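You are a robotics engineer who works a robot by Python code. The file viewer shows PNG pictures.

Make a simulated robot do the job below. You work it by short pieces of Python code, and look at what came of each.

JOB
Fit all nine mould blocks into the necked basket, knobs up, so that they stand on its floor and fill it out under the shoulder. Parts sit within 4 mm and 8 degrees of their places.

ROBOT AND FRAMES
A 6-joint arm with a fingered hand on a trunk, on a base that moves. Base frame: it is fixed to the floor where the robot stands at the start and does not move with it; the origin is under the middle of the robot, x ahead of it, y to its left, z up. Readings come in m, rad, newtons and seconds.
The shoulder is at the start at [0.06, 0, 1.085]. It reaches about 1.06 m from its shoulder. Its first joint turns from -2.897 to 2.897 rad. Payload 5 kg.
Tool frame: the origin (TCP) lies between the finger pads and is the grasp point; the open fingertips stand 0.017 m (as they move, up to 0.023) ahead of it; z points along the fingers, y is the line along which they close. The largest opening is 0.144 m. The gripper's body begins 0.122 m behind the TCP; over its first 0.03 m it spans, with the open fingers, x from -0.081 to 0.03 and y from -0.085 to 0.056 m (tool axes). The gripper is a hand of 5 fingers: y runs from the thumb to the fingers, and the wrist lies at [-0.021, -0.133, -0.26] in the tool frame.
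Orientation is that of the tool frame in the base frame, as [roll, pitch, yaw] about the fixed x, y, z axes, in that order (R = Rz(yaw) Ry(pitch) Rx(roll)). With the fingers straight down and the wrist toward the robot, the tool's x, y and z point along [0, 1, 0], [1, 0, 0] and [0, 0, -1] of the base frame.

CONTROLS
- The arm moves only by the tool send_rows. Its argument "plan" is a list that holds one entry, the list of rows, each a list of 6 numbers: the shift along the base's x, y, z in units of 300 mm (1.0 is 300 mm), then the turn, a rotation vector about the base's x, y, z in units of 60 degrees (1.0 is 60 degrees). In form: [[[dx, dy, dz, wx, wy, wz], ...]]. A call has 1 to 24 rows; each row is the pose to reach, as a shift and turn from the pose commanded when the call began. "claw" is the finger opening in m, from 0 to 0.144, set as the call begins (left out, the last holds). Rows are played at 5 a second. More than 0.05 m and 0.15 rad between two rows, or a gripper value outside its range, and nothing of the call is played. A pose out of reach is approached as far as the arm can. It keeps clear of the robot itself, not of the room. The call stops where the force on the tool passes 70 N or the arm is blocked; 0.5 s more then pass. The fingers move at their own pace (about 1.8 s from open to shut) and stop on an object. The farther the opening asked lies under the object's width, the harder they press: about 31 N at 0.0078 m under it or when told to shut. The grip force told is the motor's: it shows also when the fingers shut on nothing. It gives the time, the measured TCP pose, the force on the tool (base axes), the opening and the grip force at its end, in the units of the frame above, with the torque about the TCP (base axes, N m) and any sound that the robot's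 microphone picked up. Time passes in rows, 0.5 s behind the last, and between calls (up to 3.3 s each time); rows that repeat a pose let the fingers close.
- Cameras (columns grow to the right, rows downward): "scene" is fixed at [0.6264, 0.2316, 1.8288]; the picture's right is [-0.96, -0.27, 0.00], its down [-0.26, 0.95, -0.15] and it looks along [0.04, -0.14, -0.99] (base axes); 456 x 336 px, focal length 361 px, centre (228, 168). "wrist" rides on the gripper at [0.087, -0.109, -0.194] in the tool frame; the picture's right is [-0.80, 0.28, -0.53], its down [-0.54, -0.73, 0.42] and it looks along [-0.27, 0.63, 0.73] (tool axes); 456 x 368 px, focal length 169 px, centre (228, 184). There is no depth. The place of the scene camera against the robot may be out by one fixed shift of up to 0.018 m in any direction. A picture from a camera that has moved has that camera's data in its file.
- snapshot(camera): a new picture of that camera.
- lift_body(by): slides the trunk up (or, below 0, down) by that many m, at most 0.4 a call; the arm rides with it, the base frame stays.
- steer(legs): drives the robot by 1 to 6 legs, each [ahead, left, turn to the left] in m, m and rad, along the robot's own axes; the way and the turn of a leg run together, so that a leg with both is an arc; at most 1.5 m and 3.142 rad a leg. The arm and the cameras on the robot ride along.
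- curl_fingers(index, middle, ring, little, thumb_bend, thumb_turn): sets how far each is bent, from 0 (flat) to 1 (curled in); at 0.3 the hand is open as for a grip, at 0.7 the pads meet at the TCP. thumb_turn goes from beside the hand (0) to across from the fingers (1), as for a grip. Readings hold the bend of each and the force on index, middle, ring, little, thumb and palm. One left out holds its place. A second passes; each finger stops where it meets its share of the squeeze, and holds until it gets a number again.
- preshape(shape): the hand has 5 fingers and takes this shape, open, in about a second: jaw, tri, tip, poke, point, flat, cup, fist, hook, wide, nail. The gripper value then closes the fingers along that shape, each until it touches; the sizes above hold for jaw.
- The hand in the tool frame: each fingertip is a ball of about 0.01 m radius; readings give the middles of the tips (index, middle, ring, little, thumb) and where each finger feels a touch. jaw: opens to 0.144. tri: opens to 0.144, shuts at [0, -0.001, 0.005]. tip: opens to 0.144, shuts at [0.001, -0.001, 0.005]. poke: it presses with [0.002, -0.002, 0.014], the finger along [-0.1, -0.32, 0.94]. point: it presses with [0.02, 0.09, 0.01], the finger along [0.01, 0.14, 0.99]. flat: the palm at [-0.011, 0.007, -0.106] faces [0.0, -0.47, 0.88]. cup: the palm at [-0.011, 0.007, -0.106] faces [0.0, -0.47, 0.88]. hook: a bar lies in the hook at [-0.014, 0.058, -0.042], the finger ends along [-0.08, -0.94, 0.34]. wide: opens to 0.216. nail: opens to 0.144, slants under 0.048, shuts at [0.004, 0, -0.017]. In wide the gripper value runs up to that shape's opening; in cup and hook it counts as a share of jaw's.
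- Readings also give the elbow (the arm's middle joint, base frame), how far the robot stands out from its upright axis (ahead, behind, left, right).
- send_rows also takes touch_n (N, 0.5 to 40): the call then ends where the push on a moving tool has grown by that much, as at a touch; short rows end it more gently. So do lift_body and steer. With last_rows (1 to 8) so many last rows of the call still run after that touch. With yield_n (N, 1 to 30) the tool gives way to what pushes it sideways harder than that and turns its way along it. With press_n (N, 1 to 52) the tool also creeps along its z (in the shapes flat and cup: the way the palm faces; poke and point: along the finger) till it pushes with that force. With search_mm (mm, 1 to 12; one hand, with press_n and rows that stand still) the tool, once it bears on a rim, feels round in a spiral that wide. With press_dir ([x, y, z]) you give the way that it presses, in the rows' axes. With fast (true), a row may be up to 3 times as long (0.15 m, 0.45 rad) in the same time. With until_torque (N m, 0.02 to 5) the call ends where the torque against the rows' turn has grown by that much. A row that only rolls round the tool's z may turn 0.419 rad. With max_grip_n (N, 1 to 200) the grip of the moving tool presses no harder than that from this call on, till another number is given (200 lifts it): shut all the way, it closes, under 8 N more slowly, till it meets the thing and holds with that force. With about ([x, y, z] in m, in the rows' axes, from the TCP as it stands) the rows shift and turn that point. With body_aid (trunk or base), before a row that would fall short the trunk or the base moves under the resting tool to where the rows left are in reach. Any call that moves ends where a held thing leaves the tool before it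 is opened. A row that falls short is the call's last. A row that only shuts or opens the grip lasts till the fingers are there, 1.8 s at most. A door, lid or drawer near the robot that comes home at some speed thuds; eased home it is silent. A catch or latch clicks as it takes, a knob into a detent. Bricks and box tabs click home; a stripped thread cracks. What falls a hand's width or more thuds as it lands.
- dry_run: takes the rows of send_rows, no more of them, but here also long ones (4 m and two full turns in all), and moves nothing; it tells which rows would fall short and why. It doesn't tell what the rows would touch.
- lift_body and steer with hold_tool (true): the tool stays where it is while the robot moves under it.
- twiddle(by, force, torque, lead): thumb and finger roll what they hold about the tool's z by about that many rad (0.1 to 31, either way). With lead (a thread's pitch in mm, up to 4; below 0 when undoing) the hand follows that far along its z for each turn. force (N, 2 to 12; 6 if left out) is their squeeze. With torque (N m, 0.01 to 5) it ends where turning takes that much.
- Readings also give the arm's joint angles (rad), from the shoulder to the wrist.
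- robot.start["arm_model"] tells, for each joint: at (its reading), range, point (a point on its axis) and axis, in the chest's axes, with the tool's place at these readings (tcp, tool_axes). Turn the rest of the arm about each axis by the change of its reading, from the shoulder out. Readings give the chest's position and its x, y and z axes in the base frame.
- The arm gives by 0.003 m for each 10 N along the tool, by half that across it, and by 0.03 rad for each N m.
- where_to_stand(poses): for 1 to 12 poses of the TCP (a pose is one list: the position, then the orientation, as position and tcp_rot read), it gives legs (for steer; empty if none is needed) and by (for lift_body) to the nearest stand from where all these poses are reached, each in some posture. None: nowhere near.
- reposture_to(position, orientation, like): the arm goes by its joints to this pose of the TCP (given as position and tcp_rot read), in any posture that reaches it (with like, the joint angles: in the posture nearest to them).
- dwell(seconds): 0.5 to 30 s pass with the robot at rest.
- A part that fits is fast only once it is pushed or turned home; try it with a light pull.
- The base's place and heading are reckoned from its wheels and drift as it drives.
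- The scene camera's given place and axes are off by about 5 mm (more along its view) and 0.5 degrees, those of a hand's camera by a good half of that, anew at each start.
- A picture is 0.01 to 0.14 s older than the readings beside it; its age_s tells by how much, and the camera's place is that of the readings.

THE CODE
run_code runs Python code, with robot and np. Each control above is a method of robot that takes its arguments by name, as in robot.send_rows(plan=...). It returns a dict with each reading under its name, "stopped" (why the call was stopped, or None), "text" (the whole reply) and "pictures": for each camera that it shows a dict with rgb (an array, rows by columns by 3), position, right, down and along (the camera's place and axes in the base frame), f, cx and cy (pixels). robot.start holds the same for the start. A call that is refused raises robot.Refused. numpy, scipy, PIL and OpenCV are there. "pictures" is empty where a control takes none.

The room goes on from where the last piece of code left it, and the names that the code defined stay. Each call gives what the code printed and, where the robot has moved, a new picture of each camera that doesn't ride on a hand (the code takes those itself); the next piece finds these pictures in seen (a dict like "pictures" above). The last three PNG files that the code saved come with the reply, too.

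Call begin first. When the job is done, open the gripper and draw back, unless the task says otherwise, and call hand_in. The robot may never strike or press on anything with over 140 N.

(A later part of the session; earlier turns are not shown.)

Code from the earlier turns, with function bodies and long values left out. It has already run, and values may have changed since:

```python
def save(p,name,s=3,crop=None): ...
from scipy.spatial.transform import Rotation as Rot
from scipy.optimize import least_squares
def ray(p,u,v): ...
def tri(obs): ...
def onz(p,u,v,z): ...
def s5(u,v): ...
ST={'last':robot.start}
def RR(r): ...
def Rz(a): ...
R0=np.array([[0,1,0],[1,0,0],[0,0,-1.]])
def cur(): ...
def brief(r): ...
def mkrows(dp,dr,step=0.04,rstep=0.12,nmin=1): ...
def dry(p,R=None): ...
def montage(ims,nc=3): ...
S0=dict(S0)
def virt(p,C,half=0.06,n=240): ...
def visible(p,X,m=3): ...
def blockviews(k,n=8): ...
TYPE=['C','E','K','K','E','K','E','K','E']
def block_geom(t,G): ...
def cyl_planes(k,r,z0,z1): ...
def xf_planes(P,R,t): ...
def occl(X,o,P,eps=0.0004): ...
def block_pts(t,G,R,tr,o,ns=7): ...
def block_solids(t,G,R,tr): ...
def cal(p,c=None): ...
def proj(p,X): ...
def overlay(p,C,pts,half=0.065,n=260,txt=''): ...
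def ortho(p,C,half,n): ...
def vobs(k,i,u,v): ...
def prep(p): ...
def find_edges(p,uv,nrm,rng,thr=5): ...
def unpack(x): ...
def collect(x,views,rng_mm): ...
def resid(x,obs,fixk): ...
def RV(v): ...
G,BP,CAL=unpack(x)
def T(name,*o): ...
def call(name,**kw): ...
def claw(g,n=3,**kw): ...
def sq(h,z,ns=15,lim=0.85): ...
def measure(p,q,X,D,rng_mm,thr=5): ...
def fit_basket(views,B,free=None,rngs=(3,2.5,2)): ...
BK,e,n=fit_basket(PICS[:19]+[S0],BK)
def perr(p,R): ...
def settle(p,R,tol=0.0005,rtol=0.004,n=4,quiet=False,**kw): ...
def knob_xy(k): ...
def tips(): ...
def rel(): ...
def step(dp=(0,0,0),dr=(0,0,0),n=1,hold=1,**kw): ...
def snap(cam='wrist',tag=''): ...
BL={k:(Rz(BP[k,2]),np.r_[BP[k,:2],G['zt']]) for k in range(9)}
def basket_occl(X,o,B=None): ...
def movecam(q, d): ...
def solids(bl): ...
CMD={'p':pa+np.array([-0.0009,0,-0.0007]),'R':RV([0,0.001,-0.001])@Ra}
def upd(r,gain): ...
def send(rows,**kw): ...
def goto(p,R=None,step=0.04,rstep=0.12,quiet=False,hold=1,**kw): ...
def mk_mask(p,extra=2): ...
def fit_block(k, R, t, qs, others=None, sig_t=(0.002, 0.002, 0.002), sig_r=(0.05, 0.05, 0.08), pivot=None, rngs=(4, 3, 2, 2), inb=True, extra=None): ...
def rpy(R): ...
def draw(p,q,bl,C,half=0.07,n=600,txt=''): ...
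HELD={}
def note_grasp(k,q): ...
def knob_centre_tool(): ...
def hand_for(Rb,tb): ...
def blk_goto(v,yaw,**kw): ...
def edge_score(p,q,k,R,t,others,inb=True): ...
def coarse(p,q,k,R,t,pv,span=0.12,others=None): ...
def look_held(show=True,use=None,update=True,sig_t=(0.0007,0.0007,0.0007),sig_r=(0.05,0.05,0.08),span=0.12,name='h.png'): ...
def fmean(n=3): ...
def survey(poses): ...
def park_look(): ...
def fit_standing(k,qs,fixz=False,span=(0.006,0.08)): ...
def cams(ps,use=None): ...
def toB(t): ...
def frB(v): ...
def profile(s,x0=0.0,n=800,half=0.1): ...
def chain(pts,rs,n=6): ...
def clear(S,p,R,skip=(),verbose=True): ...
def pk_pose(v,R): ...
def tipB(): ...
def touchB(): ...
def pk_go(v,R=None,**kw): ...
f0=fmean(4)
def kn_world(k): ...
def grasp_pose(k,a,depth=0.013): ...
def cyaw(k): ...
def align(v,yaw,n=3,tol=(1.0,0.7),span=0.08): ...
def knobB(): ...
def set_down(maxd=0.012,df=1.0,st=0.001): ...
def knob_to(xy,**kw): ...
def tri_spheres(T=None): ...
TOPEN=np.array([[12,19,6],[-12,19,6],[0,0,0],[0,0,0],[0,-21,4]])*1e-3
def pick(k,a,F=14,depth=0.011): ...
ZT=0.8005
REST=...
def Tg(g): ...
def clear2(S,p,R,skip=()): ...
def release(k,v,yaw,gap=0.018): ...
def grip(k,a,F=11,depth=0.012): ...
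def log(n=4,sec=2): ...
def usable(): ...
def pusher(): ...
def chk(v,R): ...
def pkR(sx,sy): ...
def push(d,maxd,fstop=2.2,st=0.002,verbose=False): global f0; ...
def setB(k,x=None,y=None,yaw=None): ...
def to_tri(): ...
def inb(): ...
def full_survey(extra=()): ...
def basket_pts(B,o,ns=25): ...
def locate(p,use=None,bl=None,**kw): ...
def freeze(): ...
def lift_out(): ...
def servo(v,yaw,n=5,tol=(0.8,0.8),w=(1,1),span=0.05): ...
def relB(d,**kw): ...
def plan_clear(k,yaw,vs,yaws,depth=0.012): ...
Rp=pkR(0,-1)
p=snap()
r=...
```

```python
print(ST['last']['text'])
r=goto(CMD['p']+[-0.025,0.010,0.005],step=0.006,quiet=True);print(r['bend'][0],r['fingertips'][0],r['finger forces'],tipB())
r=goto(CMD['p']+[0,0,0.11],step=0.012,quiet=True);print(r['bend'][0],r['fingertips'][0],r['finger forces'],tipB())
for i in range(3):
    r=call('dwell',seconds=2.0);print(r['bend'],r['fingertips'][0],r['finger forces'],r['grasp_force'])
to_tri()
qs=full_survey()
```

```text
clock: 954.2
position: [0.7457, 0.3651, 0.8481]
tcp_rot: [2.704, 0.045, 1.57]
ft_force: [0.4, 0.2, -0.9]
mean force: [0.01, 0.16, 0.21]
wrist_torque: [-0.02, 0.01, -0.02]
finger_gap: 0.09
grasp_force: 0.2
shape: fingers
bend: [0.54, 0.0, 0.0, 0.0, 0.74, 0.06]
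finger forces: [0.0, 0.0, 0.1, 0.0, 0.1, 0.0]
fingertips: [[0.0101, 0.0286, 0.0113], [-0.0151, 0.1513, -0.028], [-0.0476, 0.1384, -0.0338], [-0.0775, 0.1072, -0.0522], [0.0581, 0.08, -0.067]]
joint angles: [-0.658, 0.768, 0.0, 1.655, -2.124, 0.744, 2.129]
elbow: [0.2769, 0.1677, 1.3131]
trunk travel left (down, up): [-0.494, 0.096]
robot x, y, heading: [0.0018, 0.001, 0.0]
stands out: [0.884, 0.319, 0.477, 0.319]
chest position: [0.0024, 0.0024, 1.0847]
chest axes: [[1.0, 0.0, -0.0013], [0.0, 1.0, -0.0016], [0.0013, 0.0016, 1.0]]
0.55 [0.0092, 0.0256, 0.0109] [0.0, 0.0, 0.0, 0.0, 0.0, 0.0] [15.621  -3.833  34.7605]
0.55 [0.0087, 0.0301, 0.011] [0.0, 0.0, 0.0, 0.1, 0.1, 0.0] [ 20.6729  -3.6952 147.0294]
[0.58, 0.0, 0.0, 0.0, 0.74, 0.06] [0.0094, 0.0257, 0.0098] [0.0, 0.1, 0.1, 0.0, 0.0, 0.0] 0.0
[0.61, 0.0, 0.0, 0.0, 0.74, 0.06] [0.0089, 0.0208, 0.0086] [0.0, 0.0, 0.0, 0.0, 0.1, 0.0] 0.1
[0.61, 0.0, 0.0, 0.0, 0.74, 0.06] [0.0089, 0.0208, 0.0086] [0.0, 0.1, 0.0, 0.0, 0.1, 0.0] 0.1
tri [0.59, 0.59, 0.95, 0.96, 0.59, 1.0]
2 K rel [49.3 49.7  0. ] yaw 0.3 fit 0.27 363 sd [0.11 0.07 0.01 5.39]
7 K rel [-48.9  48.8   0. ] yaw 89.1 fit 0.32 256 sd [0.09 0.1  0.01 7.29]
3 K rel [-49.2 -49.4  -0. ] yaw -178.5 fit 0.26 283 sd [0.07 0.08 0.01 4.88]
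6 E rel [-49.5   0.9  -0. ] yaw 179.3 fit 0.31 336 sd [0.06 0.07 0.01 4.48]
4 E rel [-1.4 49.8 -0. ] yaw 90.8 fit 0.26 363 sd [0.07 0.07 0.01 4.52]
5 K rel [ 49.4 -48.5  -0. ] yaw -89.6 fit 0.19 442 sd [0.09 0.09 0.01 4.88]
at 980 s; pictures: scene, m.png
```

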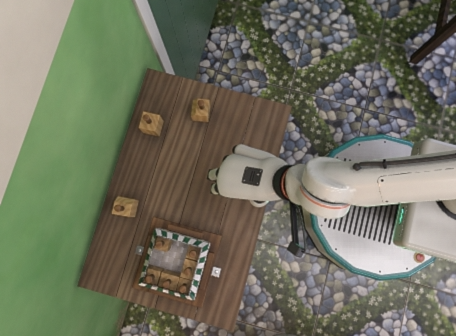

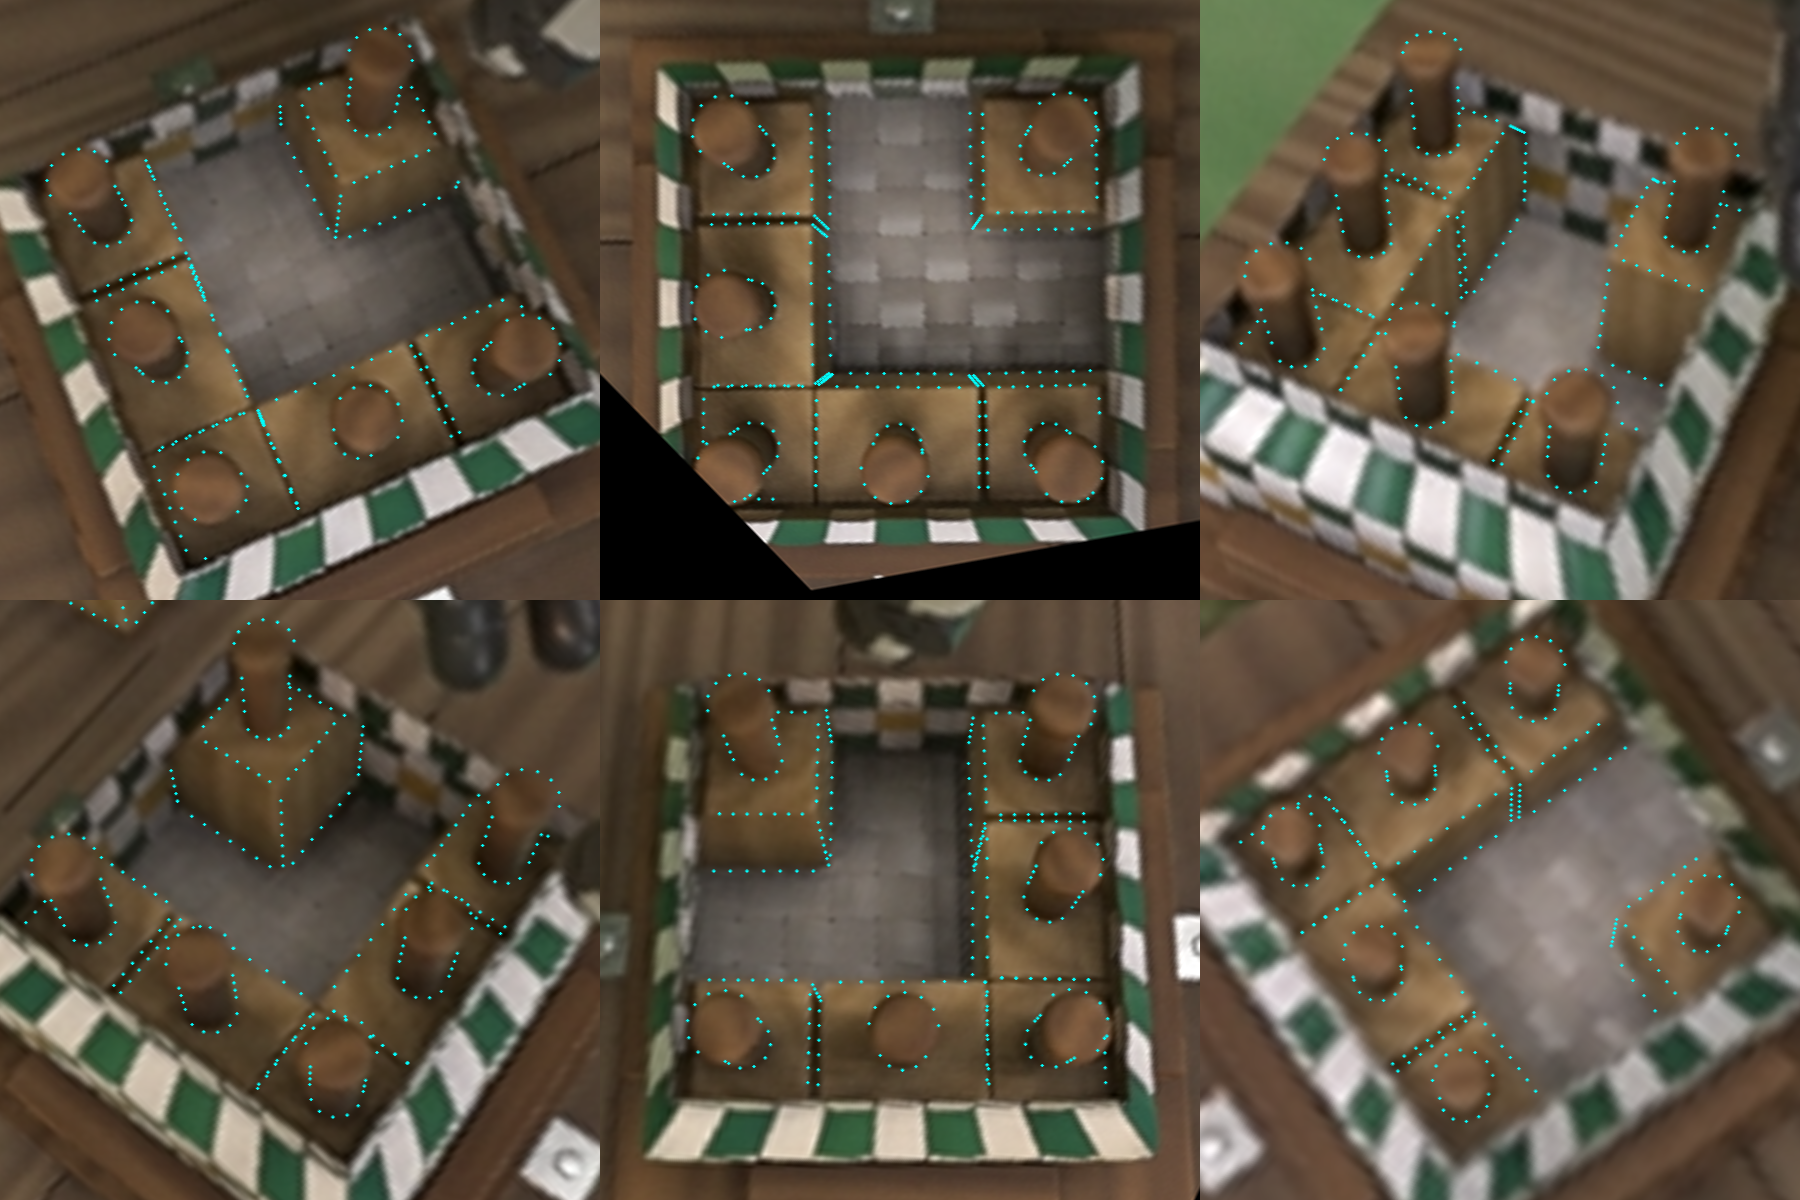

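```python
setB(7,x=-49.3,y=49.2,yaw=90);setB(3,x=-49.3,y=-49.3,yaw=180);setB(6,x=-49.3,yaw=180);setB(2,x=49.3,y=49.5,yaw=0);setB(4,y=49.5,yaw=90);setB(5,x=49.3,yaw=-90)
plan_clear(8,-np.pi/2,[(0,-8),(0,-16),(0,-24),(0,-32),(0,-38)],[-70,-60,-50,-40,-30,-20,-10,0,10,20,40,50,60,75,90])
for a in(-60,-45,-30,-10,10,30):
    pg,Rg=grasp_pose(8,np.radians(a));print(a,dry(pg+[0,0,0.13],Rg)[:60].replace('\n',' '),'|',dry(pg,Rg)[:21],clear2(np.r_[tri_spheres(Tg(38)),REST],pg,Rg))
for a in(-55,-60,-65,-70):
    print(a,[dry(np.r_[frB([0,-0.022,0])[:2],z],Rz(np.radians(a))@R0)[:21] for z in(1.02,0.91)])
```

```text
-70 [('k4', -2.6), ('k4', 4.2), ('k5', 3.2), ('k5', 4.1), ('neck', 3.1)]
-60 [('k4', 2.0), ('k5', 3.7), ('k5', 0.2), ('k5', -0.3), ('k5', 1.4)]
-50 [('k4', 7.3), ('k5', 4.6), ('k5', -0.5), ('k5', -3.1), ('k5', -2.8)]
-40 [('k6', 5.0), ('k6', 0.4), ('k6', -1.7), ('k5', -3.6), ('k5', -5.1)]
-30 [('k6', -0.3), ('k6', -4.1), ('k6', -4.6), ('k6', -1.6), ('k5', -4.8)]
-20 [('k6', -4.9), ('k6', -6.9), ('k6', -5.0), ('k6', -0.1), ('k5', -2.1)]
-10 [('k6', -7.8), ('k6', -7.2), ('k6', -2.9), ('k5', -2.0), ('k5', -0.9)]
0 [('k6', -8.2), ('k6', -4.9), ('k5', -0.0), ('k5', -3.7), ('k3', -4.4)]
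10 [('k6', -6.0), ('k6', -0.7), ('k3', 2.3), ('k3', -3.8), ('k3', -7.0)]
20 [('k6', -1.7), ('k6', 4.4), ('k3', -1.1), ('k3', -5.6), ('k3', -6.9)]
40 [('k4', 4.7), ('k3', 1.5), ('k3', -1.3), ('k3', -1.7), ('k3', 0.0)]
50 [('k4', 0.1), ('k3', 3.1), ('k3', 1.9), ('k3', 2.8), ('neck', 2.5)]
60 [('k4', -3.3), ('k4', 4.0), ('k3', 6.4), ('neck', 5.0), ('neck', 1.0)]
75 [('k4', -4.1), ('k4', 3.4), ('neck', 9.6), ('neck', 3.3), ('neck', -0.1)]
90 [('k4', 0.5), ('k4', 7.4), ('neck', 8.9), ('neck', 2.7), ('neck', -0.4)]
-60 would fall short: row 6, 7, 8 (row 6: the arm is stretched;  | would fall short: row {'wall': 12.3, 'b8': 14.7, 'k8': 10.1, 'table': 78.5, 'basket': 67.7}
-45 would fall short: row 7, 8 (row 7: the arm is stretched; sho | would fall short: row {'wall': 12.0, 'b8': 14.5, 'k8': 10.1, 'table': 78.5, 'basket': 59.2}
-30 would fall short: row 7, 8 (row 7: the arm is stretched; sho | would fall short: row {'wall': 6.7, 'b8': 13.6, 'k8': 10.1, 'table': 78.5, 'basket': 52.7}
-10 would fall short: row 8 (row 8: the arm is stretched; short  | would fall short: row {'wall': 4.8, 'b8': 14.7, 'k8': 10.1, 'table': 78.5, 'basket': 49.3}
10 would fall short: row 8 (row 8: the arm is stretched; short  | every row is in reach {'wall': 4.8, 'b8': 14.8, 'k8': 10.1, 'table': 78.5, 'basket': 54.5}
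30 would fall short: row 8 (row 8: the arm is stretched; short  | would fall short: row {'wall': -7.7, 'b8': 14.2, 'k8': 10.1, 'table': 78.5, 'basket': 65.5}
-55 ['every row is in reach', 'every row is in reach']
-60 ['would fall short: row', 'every row is in reach']
-65 ['would fall short: row', 'every row is in reach']
-70 ['would fall short: row', 'would fall short: row']
at 980 s; pictures: scene
```

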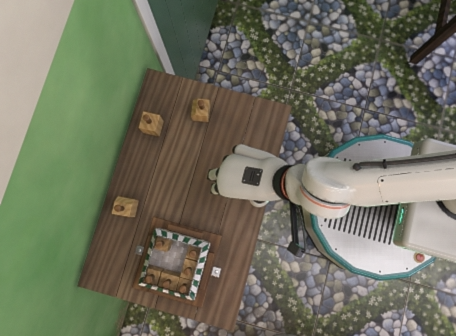

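```python
qS=cal(S0)
print('table back corners',onz(qS,70+388/5,60+42/5,ZT),onz(qS,70+40/5,60+1130/5,ZT))
print('wall foot',onz(qS,70+294/5,60+1215/5,0),onz(qS,70+252/5,60+1375/5,0))
save(S0,'s.png',8,(90,280,170,336))
def grasp_pose(k,a,depth=0.013,tilt=0):
    Rg=RV([0,-tilt,0])@Rz(a)@R0;return kn_world(k)+[0,0,-depth]-Rg@[0,0.003,0.005],Rg
for k in(8,0):
  for a in(-20,0,15):
    for tl in(0,0.12,0.2):
        pg,Rg=grasp_pose(k,np.radians(a),0.012,tl);o=clear2(np.r_[tri_spheres(Tg(30)),REST],pg,Rg)
        print(k,a,tl,dry(pg+[0,0,0.04],Rg)[:12],'|',dry(pg,Rg)[:12],o.get('wall'))
```

```text
table back corners [ 0.9832 -0.1273  0.8005] [0.9781 0.5278 0.8005]
wall foot [0.9852 0.7603 0.    ] [0.9785 0.912  0.    ]
8 -20 0 would fall s | would fall s 8.8
8 -20 0.12 every row is | every row is 15.0
8 -20 0.2 every row is | every row is 19.4
8 0 0 every row is | every row is 9.7
8 0 0.12 every row is | every row is 15.7
8 0 0.2 every row is | every row is 20.1
8 15 0 every row is | every row is 4.5
8 15 0.12 every row is | every row is 14.2
8 15 0.2 every row is | every row is 18.6
0 -20 0 every row is | every row is 6.6
0 -20 0.12 every row is | every row is 12.8
0 -20 0.2 every row is | every row is 17.2
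0 0 0 every row is | every row is 7.5
0 0 0.12 every row is | every row is 13.5
0 0 0.2 every row is | every row is 17.9
0 15 0 every row is | every row is 2.4
0 15 0.12 every row is | every row is 12.0
0 15 0.2 every row is | every row is 16.4
at 980 s; pictures: scene, s.png
```

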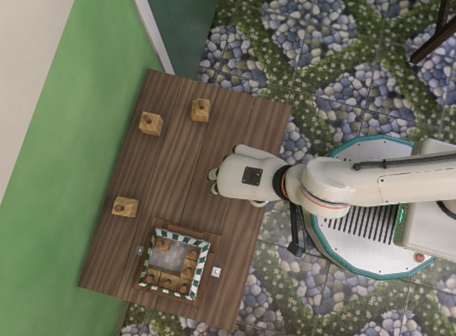

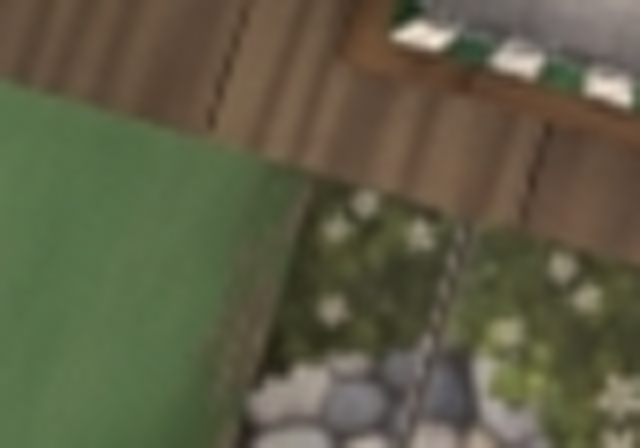

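```python
def grip(k,a,F=13,depth=0.012,tilt=0,op=0.036,zapp=0.97):
    pg,Rg=grasp_pose(k,a,depth,tilt);pg=pg+Rg@[0,0.001,0]
    if CMD['p'][2]<0.96:goto(np.r_[CMD['p'][:2],0.97],quiet=True)
    claw(op,3)
    t=dry(np.r_[pg[:2],zapp],Rg)
    if not t.startswith('every'):print(t);return False
    goto(np.r_[pg[:2],zapp],Rg,quiet=True,step=0.025)
    t=dry(pg,Rg)
    if not t.startswith('every'):print(t);return False
    goto(pg+[0,0,0.035],Rg,step=0.012,quiet=True)
    p=snap();q,dd,e,n=locate(p);print('pre-grasp cam corr',(dd*1e3).round(1),round(e,2),n,'err',((cur()[0]-pg-[0,0,0.035])*1e3).round(1))
    r=goto(pg,Rg,step=0.005,touch_n=4)
    if r['stopped']:return False
    r=claw(0.0,20,max_grip_n=F);brief(r);print(r['touch'],knob_centre_tool())
    p=snap();q,dd,e,n=locate(p,use=[j for j in BL if j!=k]);note_grasp(k,q)
    return True
def put_on_table(xy,yaw):
    k=HELD['k']
    p_,R_=hand_for(Rz(yaw),np.r_[xy,G['zt']+0.03]);t=dry(p_,R_)
    if not t.startswith('every'):print(t);return False
    goto(p_,R_,step=0.015,rstep=0.08,quiet=True);look_held()
    p_,R_=hand_for(Rz(yaw),np.r_[xy,G['zt']+0.005]);goto(p_,R_,step=0.003,rstep=0.03,touch_n=4,quiet=True)
    if not set_down():return False
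    r=claw(0.028,8);print(r['finger forces'])
    if max(r['finger forces'])>1:return False
    HELD.clear();BL[k]=(Rz(yaw),np.r_[xy,G['zt']])
    goto(CMD['p']+[0,0,0.04],step=0.005,touch_n=4,quiet=True)
    return True
if grip(8,0.0,tilt=0.11,op=0.032,zapp=0.96) and freeze():
    r=goto(CMD['p']+[0,0,0.008],step=0.002);print(r['touch'])
    if min(np.array(r['finger forces'])[[0,1,4]])>1:
        r=goto(CMD['p']+[-0.01,-0.03,0.02],step=0.005)
        r=goto([0.80,0.17,0.925],step=0.012)
        look_held()
```

```text
pre-grasp cam corr [-0.4  0.1  1.1  2.  -2.2  4.5] 0.19 297 err [ 1.2 -0.2 -0.7]
t=988.0 pos [0.9063 0.2892 0.8963] rot [ 3.035 -0.001  1.57 ] F [-0.1, -0.4, 0.9] T [0.01, 0.0, 0.01] gap 0.031 gf 0.0 ff [0.0, 0.1, 0.0, 0.1, 0.1, 0.1] stop None
t=993.2 pos [0.9064 0.2892 0.8962] rot [ 3.035 -0.001  1.57 ] F [0.6, 0.8, -0.4] T [0.02, 0.01, 0.04] gap 0.0039 gf 8.9 ff [5.1, 4.7, 0.0, 0.0, 7.4, 0.1] stop None
[[0.0065, 0.0058, 0.0043], [-0.0066, 0.007, 0.0052], None, None, [-0.0007, -0.0048, 0.0054]] [-0.0004  0.0027  0.005 ]
frozen 8.8 [4.8, 4.9, 0.0, 0.1, 7.5, 0.0] [0.013, 0.0091, 0.0064] [-0.0131, 0.012, 0.0051] [0.0004, -0.0148, 0.0041]
t=996.5 pos [0.9072 0.2896 0.9035] rot [ 3.035 -0.001  1.57 ] F [-0.1, 0.0, -1.5] T [0.01, 0.0, -0.01] gap 0.0111 gf 8.8 ff [5.0, 4.9, 0.0, 0.0, 7.4, 0.1] stop None
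[[0.0056, 0.0056, 0.004], [-0.0071, 0.0066, 0.0046], None, None, [-0.0014, -0.0051, 0.0051]]
t=998.4 pos [0.8957 0.2595 0.9246] rot [ 3.033 -0.001  1.57 ] F [-0.1, 0.5, -1.1] T [0.03, 0.0, -0.01] gap 0.011 gf 8.2 ff [4.8, 4.9, 0.0, 0.1, 7.2, 0.1] stop None
t=1001.2 pos [0.8002 0.1706 0.9243] rot [ 3.033 -0.001  1.57 ] F [-0.1, -0.8, -1.0] T [0.01, 0.01, 0.0] gap 0.0108 gf 8.1 ff [4.6, 4.9, 0.1, 0.0, 7.1, 0.1] stop None
cam corr [ 0.5 -2.1  0.1  4.4  2.2  3.6] 0.28 248 | block rpy [  0.32   2.28 -87.26] fit 0.08 89 score 25.7 sd [0.3 0.2 0.4 3.7 3.6 5.6]
   in hand: rpy [ -5.79   2.26 -87.39] t [-3.6 -5.7 91.4] gh 87.4 | bottom rel basket mm [  71.4 -223.4   12.9]
at 1001 s; pictures: scene, h.png
```

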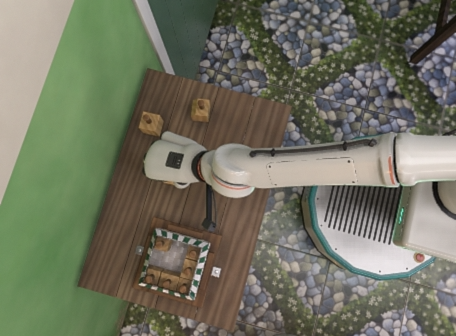

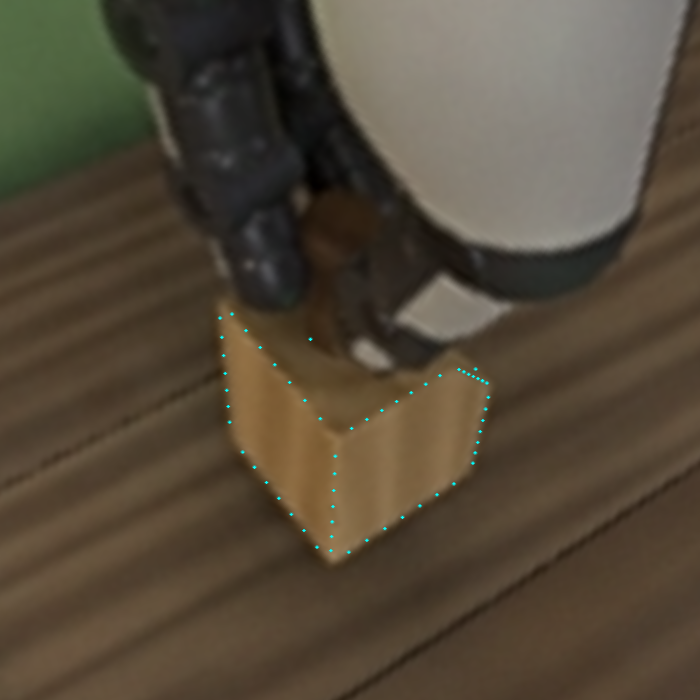

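```python
if put_on_table([0.71,0.17],np.radians(-135)):
    ps=survey([([0.66,0.12,0.96],-0.6),([0.68,0.08,0.96],0.0)]);goto([0.6,0.0,1.0],R0,quiet=True);ps.append(snap('scene'))
    qs=cams(ps,use=[j for j in BL if j!=8]);fit_standing(8,qs,fixz=True)
    a=np.radians(84)-(BK['yaw']-np.pi/2-cyaw(8));print(np.degrees(a))
    if grip(8,a,depth=0.011) and freeze() and lift_out():
        look_held()
        p_,R_=hand_for(Rz(BK['yaw']-np.pi/2),frB([0,-0.026,0.118]));t=dry(p_,R_);print(t[:100])
        if t.startswith('every'):
            blk_goto([0,-26,118],-np.pi/2,step=0.02,rstep=0.1)
            blk_goto([0,-26,108],-np.pi/2,step=0.01,quiet=True)
            servo(np.array([0,-26,108]),-np.pi/2,tol=(1.2,0.8),w=(1,0.5),span=0.08)
            for v in([0,-26,0],[0,-30,0],[0,-34,0]):
                p_,R_=hand_for(Rz(BK['yaw']-np.pi/2),frB(np.array(v)*1e-3));print(v,clear(np.r_[tri_spheres(TOPEN),REST],p_,R_,verbose=False),dry(p_,R_)[:21])
```

```text
cam corr [ 0.3 -0.   0.1  4.9  2.8  2.2] 0.23 232 | block rpy [   0.39   -0.07 -134.62] fit 0.12 74 score 25.6 sd [0.3 0.8 1.1 5.4 4.9 5.2]
   in hand: rpy [ -5.22   2.35 -86.94] t [-3.6 -3.5 89.2] gh 87.5 | bottom rel basket mm [ -22.8 -220.    16.9]
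set down after 3 mm [ 0.3 -0.7  2.8] knob [ -19.2 -213.    71.9] [4.5, 5.1, 0.0, 0.0, 6.9, 0.0]
[0.0, 0.1, 0.0, 0.0, 0.0, 0.0]
8 E rel [ -23.8 -218.8  -15.5] yaw -134.3 fit 0.21 374 sd [0.08 0.06 0.01 4.02]
39.709064243225995
pre-grasp cam corr [-0.7 -0.6 -0.9 -1.4  0.5 -0.7] 0.24 594 err [-1.  -1.7 -0.6]
t=1026.7 pos [0.711  0.1706 0.8989] rot [-3.14  -0.006  2.263] F [0.3, 0.1, 0.4] T [0.03, 0.03, -0.01] gap 0.0363 gf 0.1 ff [0.0, 0.0, 0.1, 0.0, 0.0, 0.1] stop None
t=1032.2 pos [0.7111 0.1711 0.8987] rot [ 3.142 -0.006  2.263] F [0.1, 0.4, 0.0] T [0.01, 0.01, 0.0] gap 0.0038 gf 13.4 ff [6.6, 6.1, 0.1, 0.1, 11.0, 0.0] stop None
[[0.0077, 0.0054, 0.0049], [-0.0057, 0.0057, 0.0049], None, None, [0.0004, -0.0061, 0.0031]] [0.0009 0.0016 0.0043]
frozen 11.4 [6.6, 5.7, 0.0, 0.1, 10.8, 0.1] [0.0122, 0.0089, 0.0064] [-0.0128, 0.0098, 0.005] [-0.0012, -0.0137, 0.0021]
lifted [ 6.5  5.9 10.9] [[0.0065, 0.0053, 0.0048], [-0.0075, 0.0052, 0.0044], None, None, [-0.0017, -0.0059, 0.003]]
cam corr [-0.6 -2.1 -0.4 -0.1 -2.1  3.3] 0.23 478 | block rpy [  -0.87   -2.88 -130.97] fit 0.14 98 score 20.2 sd [0.4 0.3 0.5 4.7 5.4 5.6]
   in hand: rpy [  -0.65   -3.1  -170.51] t [-1.3 -7.  93.6] gh 90.0 | bottom rel basket mm [ -25.8 -224.1  120.6]
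every row is in reach
fingertips at the last pose, as now bent (base frame): [[0.72, 0.376, 1.026], 
t=1040.9 pos [0.7325 0.3639 1.0318] rot [3.092 0.002 2.987] F [-0.4, 0.2, -0.5] T [0.05, 0.01, 0.02] gap 0.0115 gf 12.4 ff [6.9, 6.3, 0.0, 0.0, 10.6, 0.0] stop None
cam corr [-1.1 -1.9  0.  -0.3  0.2 -0.8] 0.22 255 | block rpy [ -0.26  -0.72 -90.34] fit 0.08 97 score 19.2 sd [0.4 0.4 0.7 5.7 4.6 4.3]
   in hand: rpy [  -0.84   -3.66 -170.92] t [-3.5 -8.4 92.9] gh 89.7 | bottom rel basket mm [  0.8 -29.5 109. ]
cam corr [-0.7  0.9 -3.6 -2.7 -1.1  3. ] 0.33 235 | block rpy [  0.21  -0.31 -89.9 ] fit 0.09 96 score 18.6 sd [0.3 0.4 0.5 5.8 4.6 4.4]
   in hand: rpy [  -0.89   -3.62 -170.64] t [-2.8 -8.7 92.8] gh 88.9 | bottom rel basket mm [  1.4 -24.  104.7]
cam corr [-0.8 -2.   1.   0.1  0.5 -2.5] 0.23 248 | block rpy [ -0.02   0.46 -90.17] fit 0.09 100 score 18.9 sd [0.3 0.4 0.4 5.8 4.4 4.3]
   in hand: rpy [  -0.7    -3.47 -170.55] t [-1.7 -8.2 93.1] gh 89.3 | bottom rel basket mm [ -1.3 -28.7 110.6]
cam corr [-1.6 -1.9  1.1  0.6  0.1 -0.7] 0.22 247 | block rpy [ -0.1   -0.32 -90.22] fit 0.1 97 score 18.4 sd [0.4 0.4 0.8 5.9 4.7 4.5]
   in hand: rpy [  -0.71   -3.77 -170.87] t [-4.5 -8.8 92.5] gh 89.7 | bottom rel basket mm [  0.5 -26.  109.1]
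ok [ 0.5 -0.   1.1] [ 0.3 -0.1  0.2]
[0, -26, 0] {'neck': 6.6, 'b3': 18.8, 'k3': 14.3, 'b6': 20.1, 'k6': 12.0, 'k4': 16.9} every row is in reach
[0, -30, 0] {'neck': 3.3, 'b3': 18.8, 'k3': 15.0, 'b6': 20.1, 'k6': 12.3, 'k4': 20.7, 'b5': 24.6} every row is in reach
[0, -34, 0] {'neck': 0.5, 'b3': 18.8, 'k3': 15.9, 'b6': 20.1, 'k6': 12.6, 'k4': 24.4, 'b5': 23.1} every row is in reach
at 1044 s; pictures: scene, h.png
```

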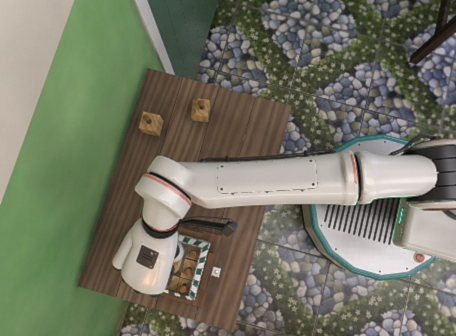

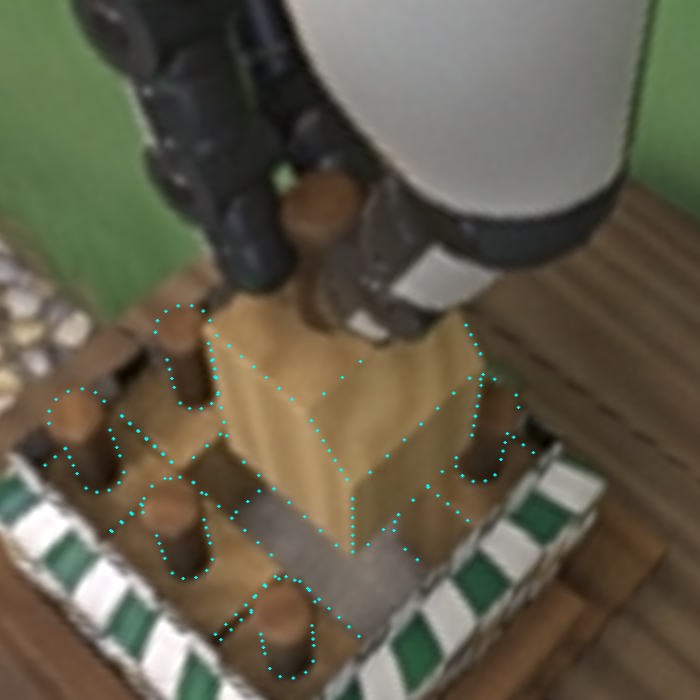

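```python
def _locate(p,use=None,bl=None,basket=True,rngs=(3,2,2),sig=(0.001,0.003)):
    bl=bl or BL;use=list(bl) if use is None else use
    q0=cal(p);d=np.zeros(6);sol=solids(bl)
    for rng in rngs:
        q=movecam(q0,d);o=q['position'];sets=[]
        for k in use:
            X,D=block_pts(TYPE[k],G,*bl[k],o);sets.append((X,D,~basket_occl(X,o),5))
        if basket:
            X,D,v,L=basket_pts(BK,o);sets.append((X,D,v,12))
        obs=[]
        for X,D,v,thr in sets:
            v=v&visible(q,X)
            if v.sum()<8:continue
            for P in sol:v&=~occl(X,o,P)
            if v.sum()<8:continue
            g,uv,nr,wt=measure(p,q,X[v],D[v],rng,thr);obs.append((X[v][g],uv,nr,wt))
        if not obs:return q0,d,0,0
        X,uv,nr,wt=[np.concatenate(a) for a in zip(*obs)]
        f=lambda d:np.r_[((proj(movecam(q0,d),X)-uv)*nr).sum(1)*wt,np.tile(np.r_[d[:3]/sig[0],d[3:]/sig[1]]*0.7/6,36)]
        s=least_squares(f,d,loss='soft_l1',f_scale=0.4,x_scale=1e-3,max_nfev=10);d=s.x
    return movecam(q0,d),d,np.median(abs(s.fun[:len(X)])),len(X)
relB([-0.2,0,-38])
ok=servo(np.array([0,-26,71]),-np.pi/2,tol=(0.8,0.7),w=(1,0.3))
```

```text
moved [-0.2, 0, -38] knob [ -0.8 -19.2 159.3] [0.0, -0.2, -1.4] [7.1, 6.4, 0.0, 0.0, 10.6, 0.0] 
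cam corr [-0.9 -1.7  0.3 -1.1  0.4 -1. ] 0.23 229 | block rpy [  1.     0.19 -90.59] fit 0.1 87 score 15.2 sd [0.4 0.4 0.5 6.7 6.3 7.3]
   in hand: rpy [   0.36   -3.22 -171.  ] t [-2.4 -7.4 92.5] gh 88.9 | bottom rel basket mm [  0.6 -25.2  70.3]
cam corr [-1.7 -1.2  0.1 -0.5  0.7 -0.5] 0.21 231 | block rpy [  0.24   0.1  -89.93] fit 0.12 87 score 15.5 sd [0.4 0.4 0.5 6.4 6.2 7.5]
   in hand: rpy [   0.67   -3.28 -170.94] t [-3.6 -8.3 92.3] gh 88.7 | bottom rel basket mm [ -0.9 -25.8  71.7]
cam corr [-0.4 -0.5 -1.4 -1.1 -0.4 -0.2] 0.3 201 | block rpy [  0.39   0.29 -89.85] fit 0.11 91 score 15.6 sd [0.4 0.4 0.4 6.8 6.5 7.5]
   in hand: rpy [   0.76   -3.05 -170.87] t [-3.5 -6.8 92.4] gh 88.6 | bottom rel basket mm [  0.9 -23.7  69.7]
cam corr [-1.3 -1.2 -0.2 -0.6  0.8 -1.6] 0.23 228 | block rpy [ -1.39  -0.33 -89.53] fit 0.12 95 score 16.2 sd [0.4 0.4 0.5 6.2 6.5 6. ]
   in hand: rpy [  -0.65   -3.46 -170.43] t [-3.3 -9.1 92. ] gh 88.5 | bottom rel basket mm [ -0.8 -27.8  72.3]
cam corr [-0.8 -1.5  0.4 -0.2  0.1 -1.4] 0.24 231 | block rpy [  0.57   0.26 -90.6 ] fit 0.12 89 score 15.2 sd [0.4 0.4 0.4 6.2 7.  7.5]
   in hand: rpy [   0.26   -3.19 -171.04] t [-2.7 -8.8 92.2] gh 88.2 | bottom rel basket mm [ -0.8 -26.   70.6]
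ok [-0.8  0.  -0.4] [-0.3  0.6  0.6]
at 1050 s; pictures: scene, h.png
```

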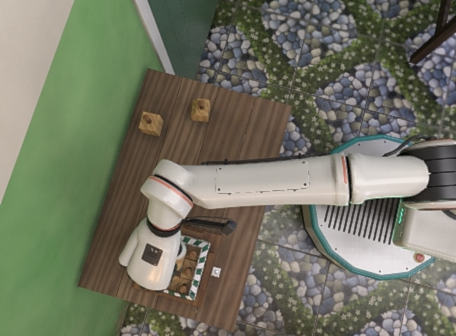

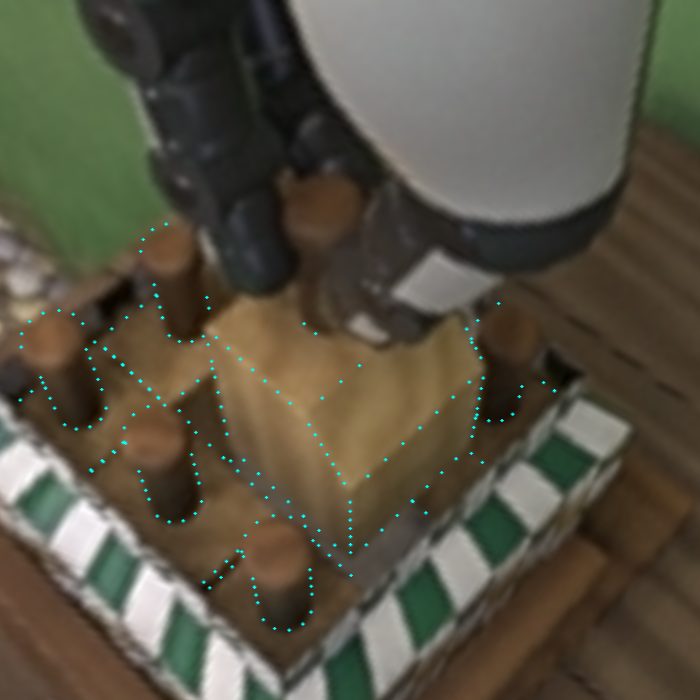

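```python
r=relB([0.4,0,-20],step=0.002,touch_n=3)
if not r['stopped']: r=relB([0,0,-46],step=0.003,touch_n=3.5)
if not r['stopped']: r=relB([0,-6,0],step=0.002,touch_n=3.5)
if not r['stopped']:
    set_down();clear(np.r_[tri_spheres(TOPEN),REST],*cur());print((np.array([toB(x) for x in tips()[[0,1,4]]])*1e3).round(1))
look_held(span=0.04,update=False)
```

```text
moved [0.4, 0, -20] knob [  0.3 -20.2 139. ] [0.3, 1.1, -1.0] [7.1, 6.5, 0.0, 0.1, 10.4, 0.0] 
moved [0, 0, -46] knob [ -0.3 -20.1  93.6] [0.0, 0.7, -1.0] [7.2, 6.5, 0.0, 0.0, 10.3, 0.0] 
moved [0, -6, 0] knob [ -0.4 -25.9  92.8] [-0.3, 0.8, -1.4] [7.2, 6.6, 0.0, 0.1, 10.3, 0.0] 
set down after 7 mm [ 0.9 -0.6  3.6] knob [ -0.  -25.4  86.6] [7.2, 7.3, 0.1, 0.1, 10.8, 0.1]
clear {'neck': 3.5, 'b3': 20.4, 'k3': 18.2, 'b6': 21.1, 'k6': 15.9, 'k4': 18.8, 'b5': 22.8}
[[-12.  -15.5  86.9]
 [ 13.7 -18.1  87.7]
 [ -1.6 -39.5  89.2]]
cam corr [-0.5 -1.2 -0.1  0.9 -0.1 -1.2] 0.31 229 | block rpy [ -0.45  -1.66 -90.97] fit 0.19 16 score 27.3 sd [ 0.4  0.5  0.5 24.7 21.4 19.1]
   in hand: rpy [  -0.75   -5.18 -171.41] t [ -1.9 -12.8  91.8] gh 88.2 | bottom rel basket mm [ -0.8 -34.4  -0.4]
at 1066 s; pictures: scene, h.png
```

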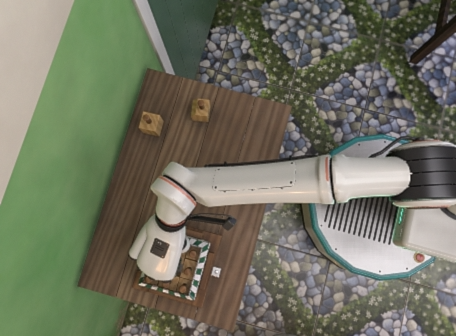

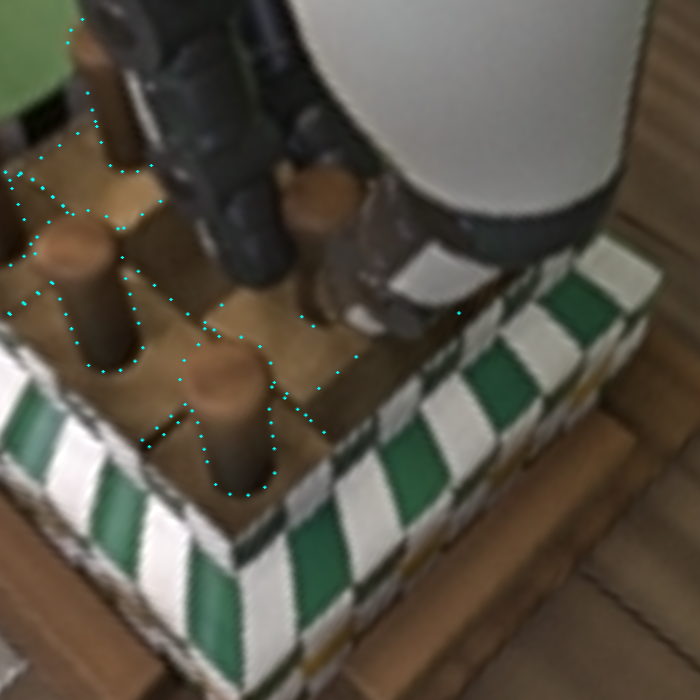

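```python
def push(d,maxd,fstop=1.8,st=0.002,slow_after=0):
    global f0
    f0=fmean(4);T0=np.array(ST['last']['fingertips'][0])
    d=Rz(BK['yaw'])@np.array([d[0],d[1],0.]);d/=np.linalg.norm(d);s=0;L=[]
    while s<maxd:
        h=st if s<slow_after else 0.001
        r=step(d*h,n=1,hold=3);s+=h;f=np.array(r['mean force'])-f0;L.append(r['finger forces'][0])
        drift=np.linalg.norm(np.array(r['fingertips'][0])-T0)
        if -f@d>fstop or r['finger forces'][0]>fstop or max(r['finger forces'][1:])>0.8 or np.linalg.norm(f)>4 or r['stopped'] or drift>0.005:break
    print('pushed %.0f'%(s*1e3),'tip',tipB().round(1),'F',f.round(1),r['finger forces'],'touch',touchB(),r['stopped'],'drift %.1f'%(drift*1e3),L)
    r=goto(CMD['p']-d*0.008,step=0.003,quiet=True);print(r['bend'][0],r['fingertips'][0])
    return s
if release(8,(0,-32),-np.pi/2,gap=0.015):
    goto(np.r_[CMD['p'][:2],1.0],quiet=True)
    s=park_look();fit_standing(8,[(s,cal(s))],fixz=True)
    save(draw(s,cal(s),BL,frB([0,0,0.06]),0.1,600),'m.png',1)
    pusher();r=call('curl_fingers',little=0.0);print(r['bend'],r['fingertips'][0])
    chk([0,8,28],pkR(0,0));chk([0,8,28],pkR(0,-1));chk([0,0,28],pkR(0,-1));chk([0,-18,28],pkR(0,-1));chk([20,5,28],pkR(0,0));chk([40,-10,28],pkR(0,-1))
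```

```text
released 0.0175 [0.0, 0.0, 0.0, 0.0, 0.1, 0.1] [-0.4, -0.2, 0.2]
8 E rel [  0.4 -31.9  -0. ] yaw -90.8 fit 0.22 80 sd [ 0.22  0.19  0.01 11.62]
[0.68, 0.0, 0.0, 0.0, 0.74, 0.06] [0.0091, 0.014, 0.0062]
[0.68, 0.0, 0.0, 0.0, 0.74, 0.06] [0.0091, 0.014, 0.0062]
[0, 8, 28] {'floor': 19.3, 'b2': 19.1, 'k2': 14.3, 'b7': 21.8, 'k7': 17.5, 'k3': 23.5, 'b6': 16.1, 'k6': 16.1, 'b4': 8.0, 'k4': 14.9, 'k5': 16.7, 'b8': 4.5, 'k8': 12.4} every row is in reach fingertips at the 
[0, 8, 28] {'floor': 19.4, 'b2': 17.8, 'k2': 12.6, 'b7': 19.7, 'k7': 13.7, 'b6': 16.1, 'k6': 18.1, 'b4': 4.5, 'k4': 9.6, 'k5': 21.7, 'b8': 6.8, 'k8': 16.7} every row is in reach fingertips at the 
[0, 0, 28] {'floor': 19.4, 'b2': 22.8, 'k2': 10.0, 'b7': 24.2, 'k7': 13.6, 'b6': 16.1, 'k6': 16.1, 'b4': 12.5, 'k4': 10.6, 'b5': 23.9, 'k5': 21.9, 'b8': -1.2, 'k8': 8.8} every row is in reach fingertips at the 
[0, -18, 28] {'floor': 19.4, 'k2': 9.7, 'k7': 15.3, 'b3': 17.1, 'b6': 16.1, 'k6': 17.7, 'k4': 11.1, 'b5': 13.6, 'k5': 20.5, 'b8': -19.2, 'k8': -9.2} every row is in reach fingertips at the 
[20, 5, 28] {'floor': 19.3, 'b2': 11.4, 'k2': 13.1, 'k7': 18.2, 'k3': 21.6, 'k6': 23.4, 'b4': 11.0, 'k4': 16.4, 'b5': 18.3, 'k5': 20.9, 'b8': 1.8, 'k8': 11.6} every row is in reach fingertips at the 
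[40, -10, 28] {'neck': 7.8, 'floor': 19.4, 'b2': 22.4, 'k2': 9.6, 'k7': 17.0, 'k3': 22.8, 'k6': 16.4, 'k4': 13.7, 'b5': 5.4, 'k5': 15.4, 'b8': 6.1, 'k8': 18.8} every row is in reach fingertips at the
at 1088 s; pictures: scene, m.png
```

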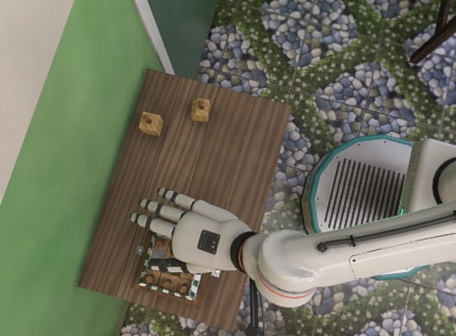

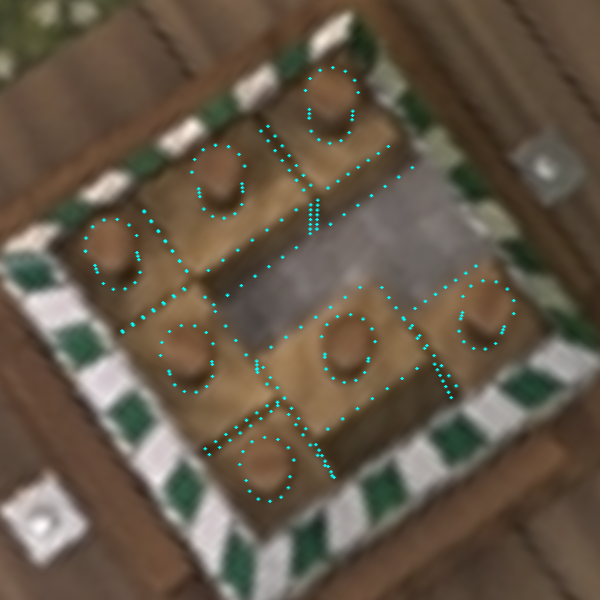

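```python
Rp=pkR(0,0)
goto(pk_pose([0,9,135],Rp),Rp,step=0.02,quiet=True)
r=pk_go([0,9,28],step=0.004)
assert not r['stopped']
Rp=pkR(0,-1);pk_go([0,5,28],rstep=0.02,step=0.002);push((0,-1),0.030,slow_after=0.018);setB(8,y=-49.3,yaw=-90)
if abs(ST['last']['bend'][0]-0.68)<0.03:
    pk_go([0,-4,28]);pk_go([40,-9,28]);push((0,-1),0.014,slow_after=0.004)
    pk_go([20,0,30])
goto(CMD['p']+[0,0,0.11],step=0.012,quiet=True)
to_tri()
qs=full_survey()
```

```text
pushed 23 tip [ -1.4 -18.1  27.5] F [ 0.2  2.6 -0.4] [2.4, 0.1, 0.0, 0.0, 0.0, 0.0] touch [ -2.3 -25.6  28.3] None drift 1.9 [0.0, 0.3, 0.2, 0.3, 0.4, 0.3, 0.2, 0.3, 0.0, 0.0, 0.3, 0.9, 0.5, 2.4]
0.68 [0.0082, 0.0141, 0.0058]
pushed 9 tip [ 39.4 -17.9  26.4] F [-0.2  1.7 -0. ] [2.1, 0.0, 0.0, 0.1, 0.1, 0.0] touch [ 38.4 -26.3  27.3] None drift 2.4 [0.1, 0.1, 0.0, 0.1, 0.0, 0.7, 2.1]
0.68 [0.0085, 0.0132, 0.006]
tri [0.59, 0.59, 0.95, 0.96, 0.6, 1.0]
2 K rel [49.2 49.1  0. ] yaw 0.4 fit 0.31 381 sd [0.09 0.08 0.01 4.91]
7 K rel [-48.8  48.6   0. ] yaw 89.1 fit 0.32 262 sd [0.08 0.09 0.01 7.25]
3 K rel [-49.6 -49.7  -0. ] yaw -179.9 fit 0.27 231 sd [0.08 0.08 0.01 6.01]
6 E rel [-49.6   0.5  -0. ] yaw 179.5 fit 0.29 334 sd [0.06 0.07 0.01 4.42]
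4 E rel [-1.3 49.1 -0. ] yaw 90.2 fit 0.26 380 sd [0.07 0.06 0.01 4.45]
5 K rel [ 49.5 -48.9  -0. ] yaw -86.5 fit 0.23 312 sd [0.12 0.11 0.01 6.77]
8 E rel [  1.1 -49.7  -0. ] yaw -89.1 fit 0.28 376 sd [0.08 0.08 0.01 5.78]
at 1148 s; pictures: scene, m.png
```

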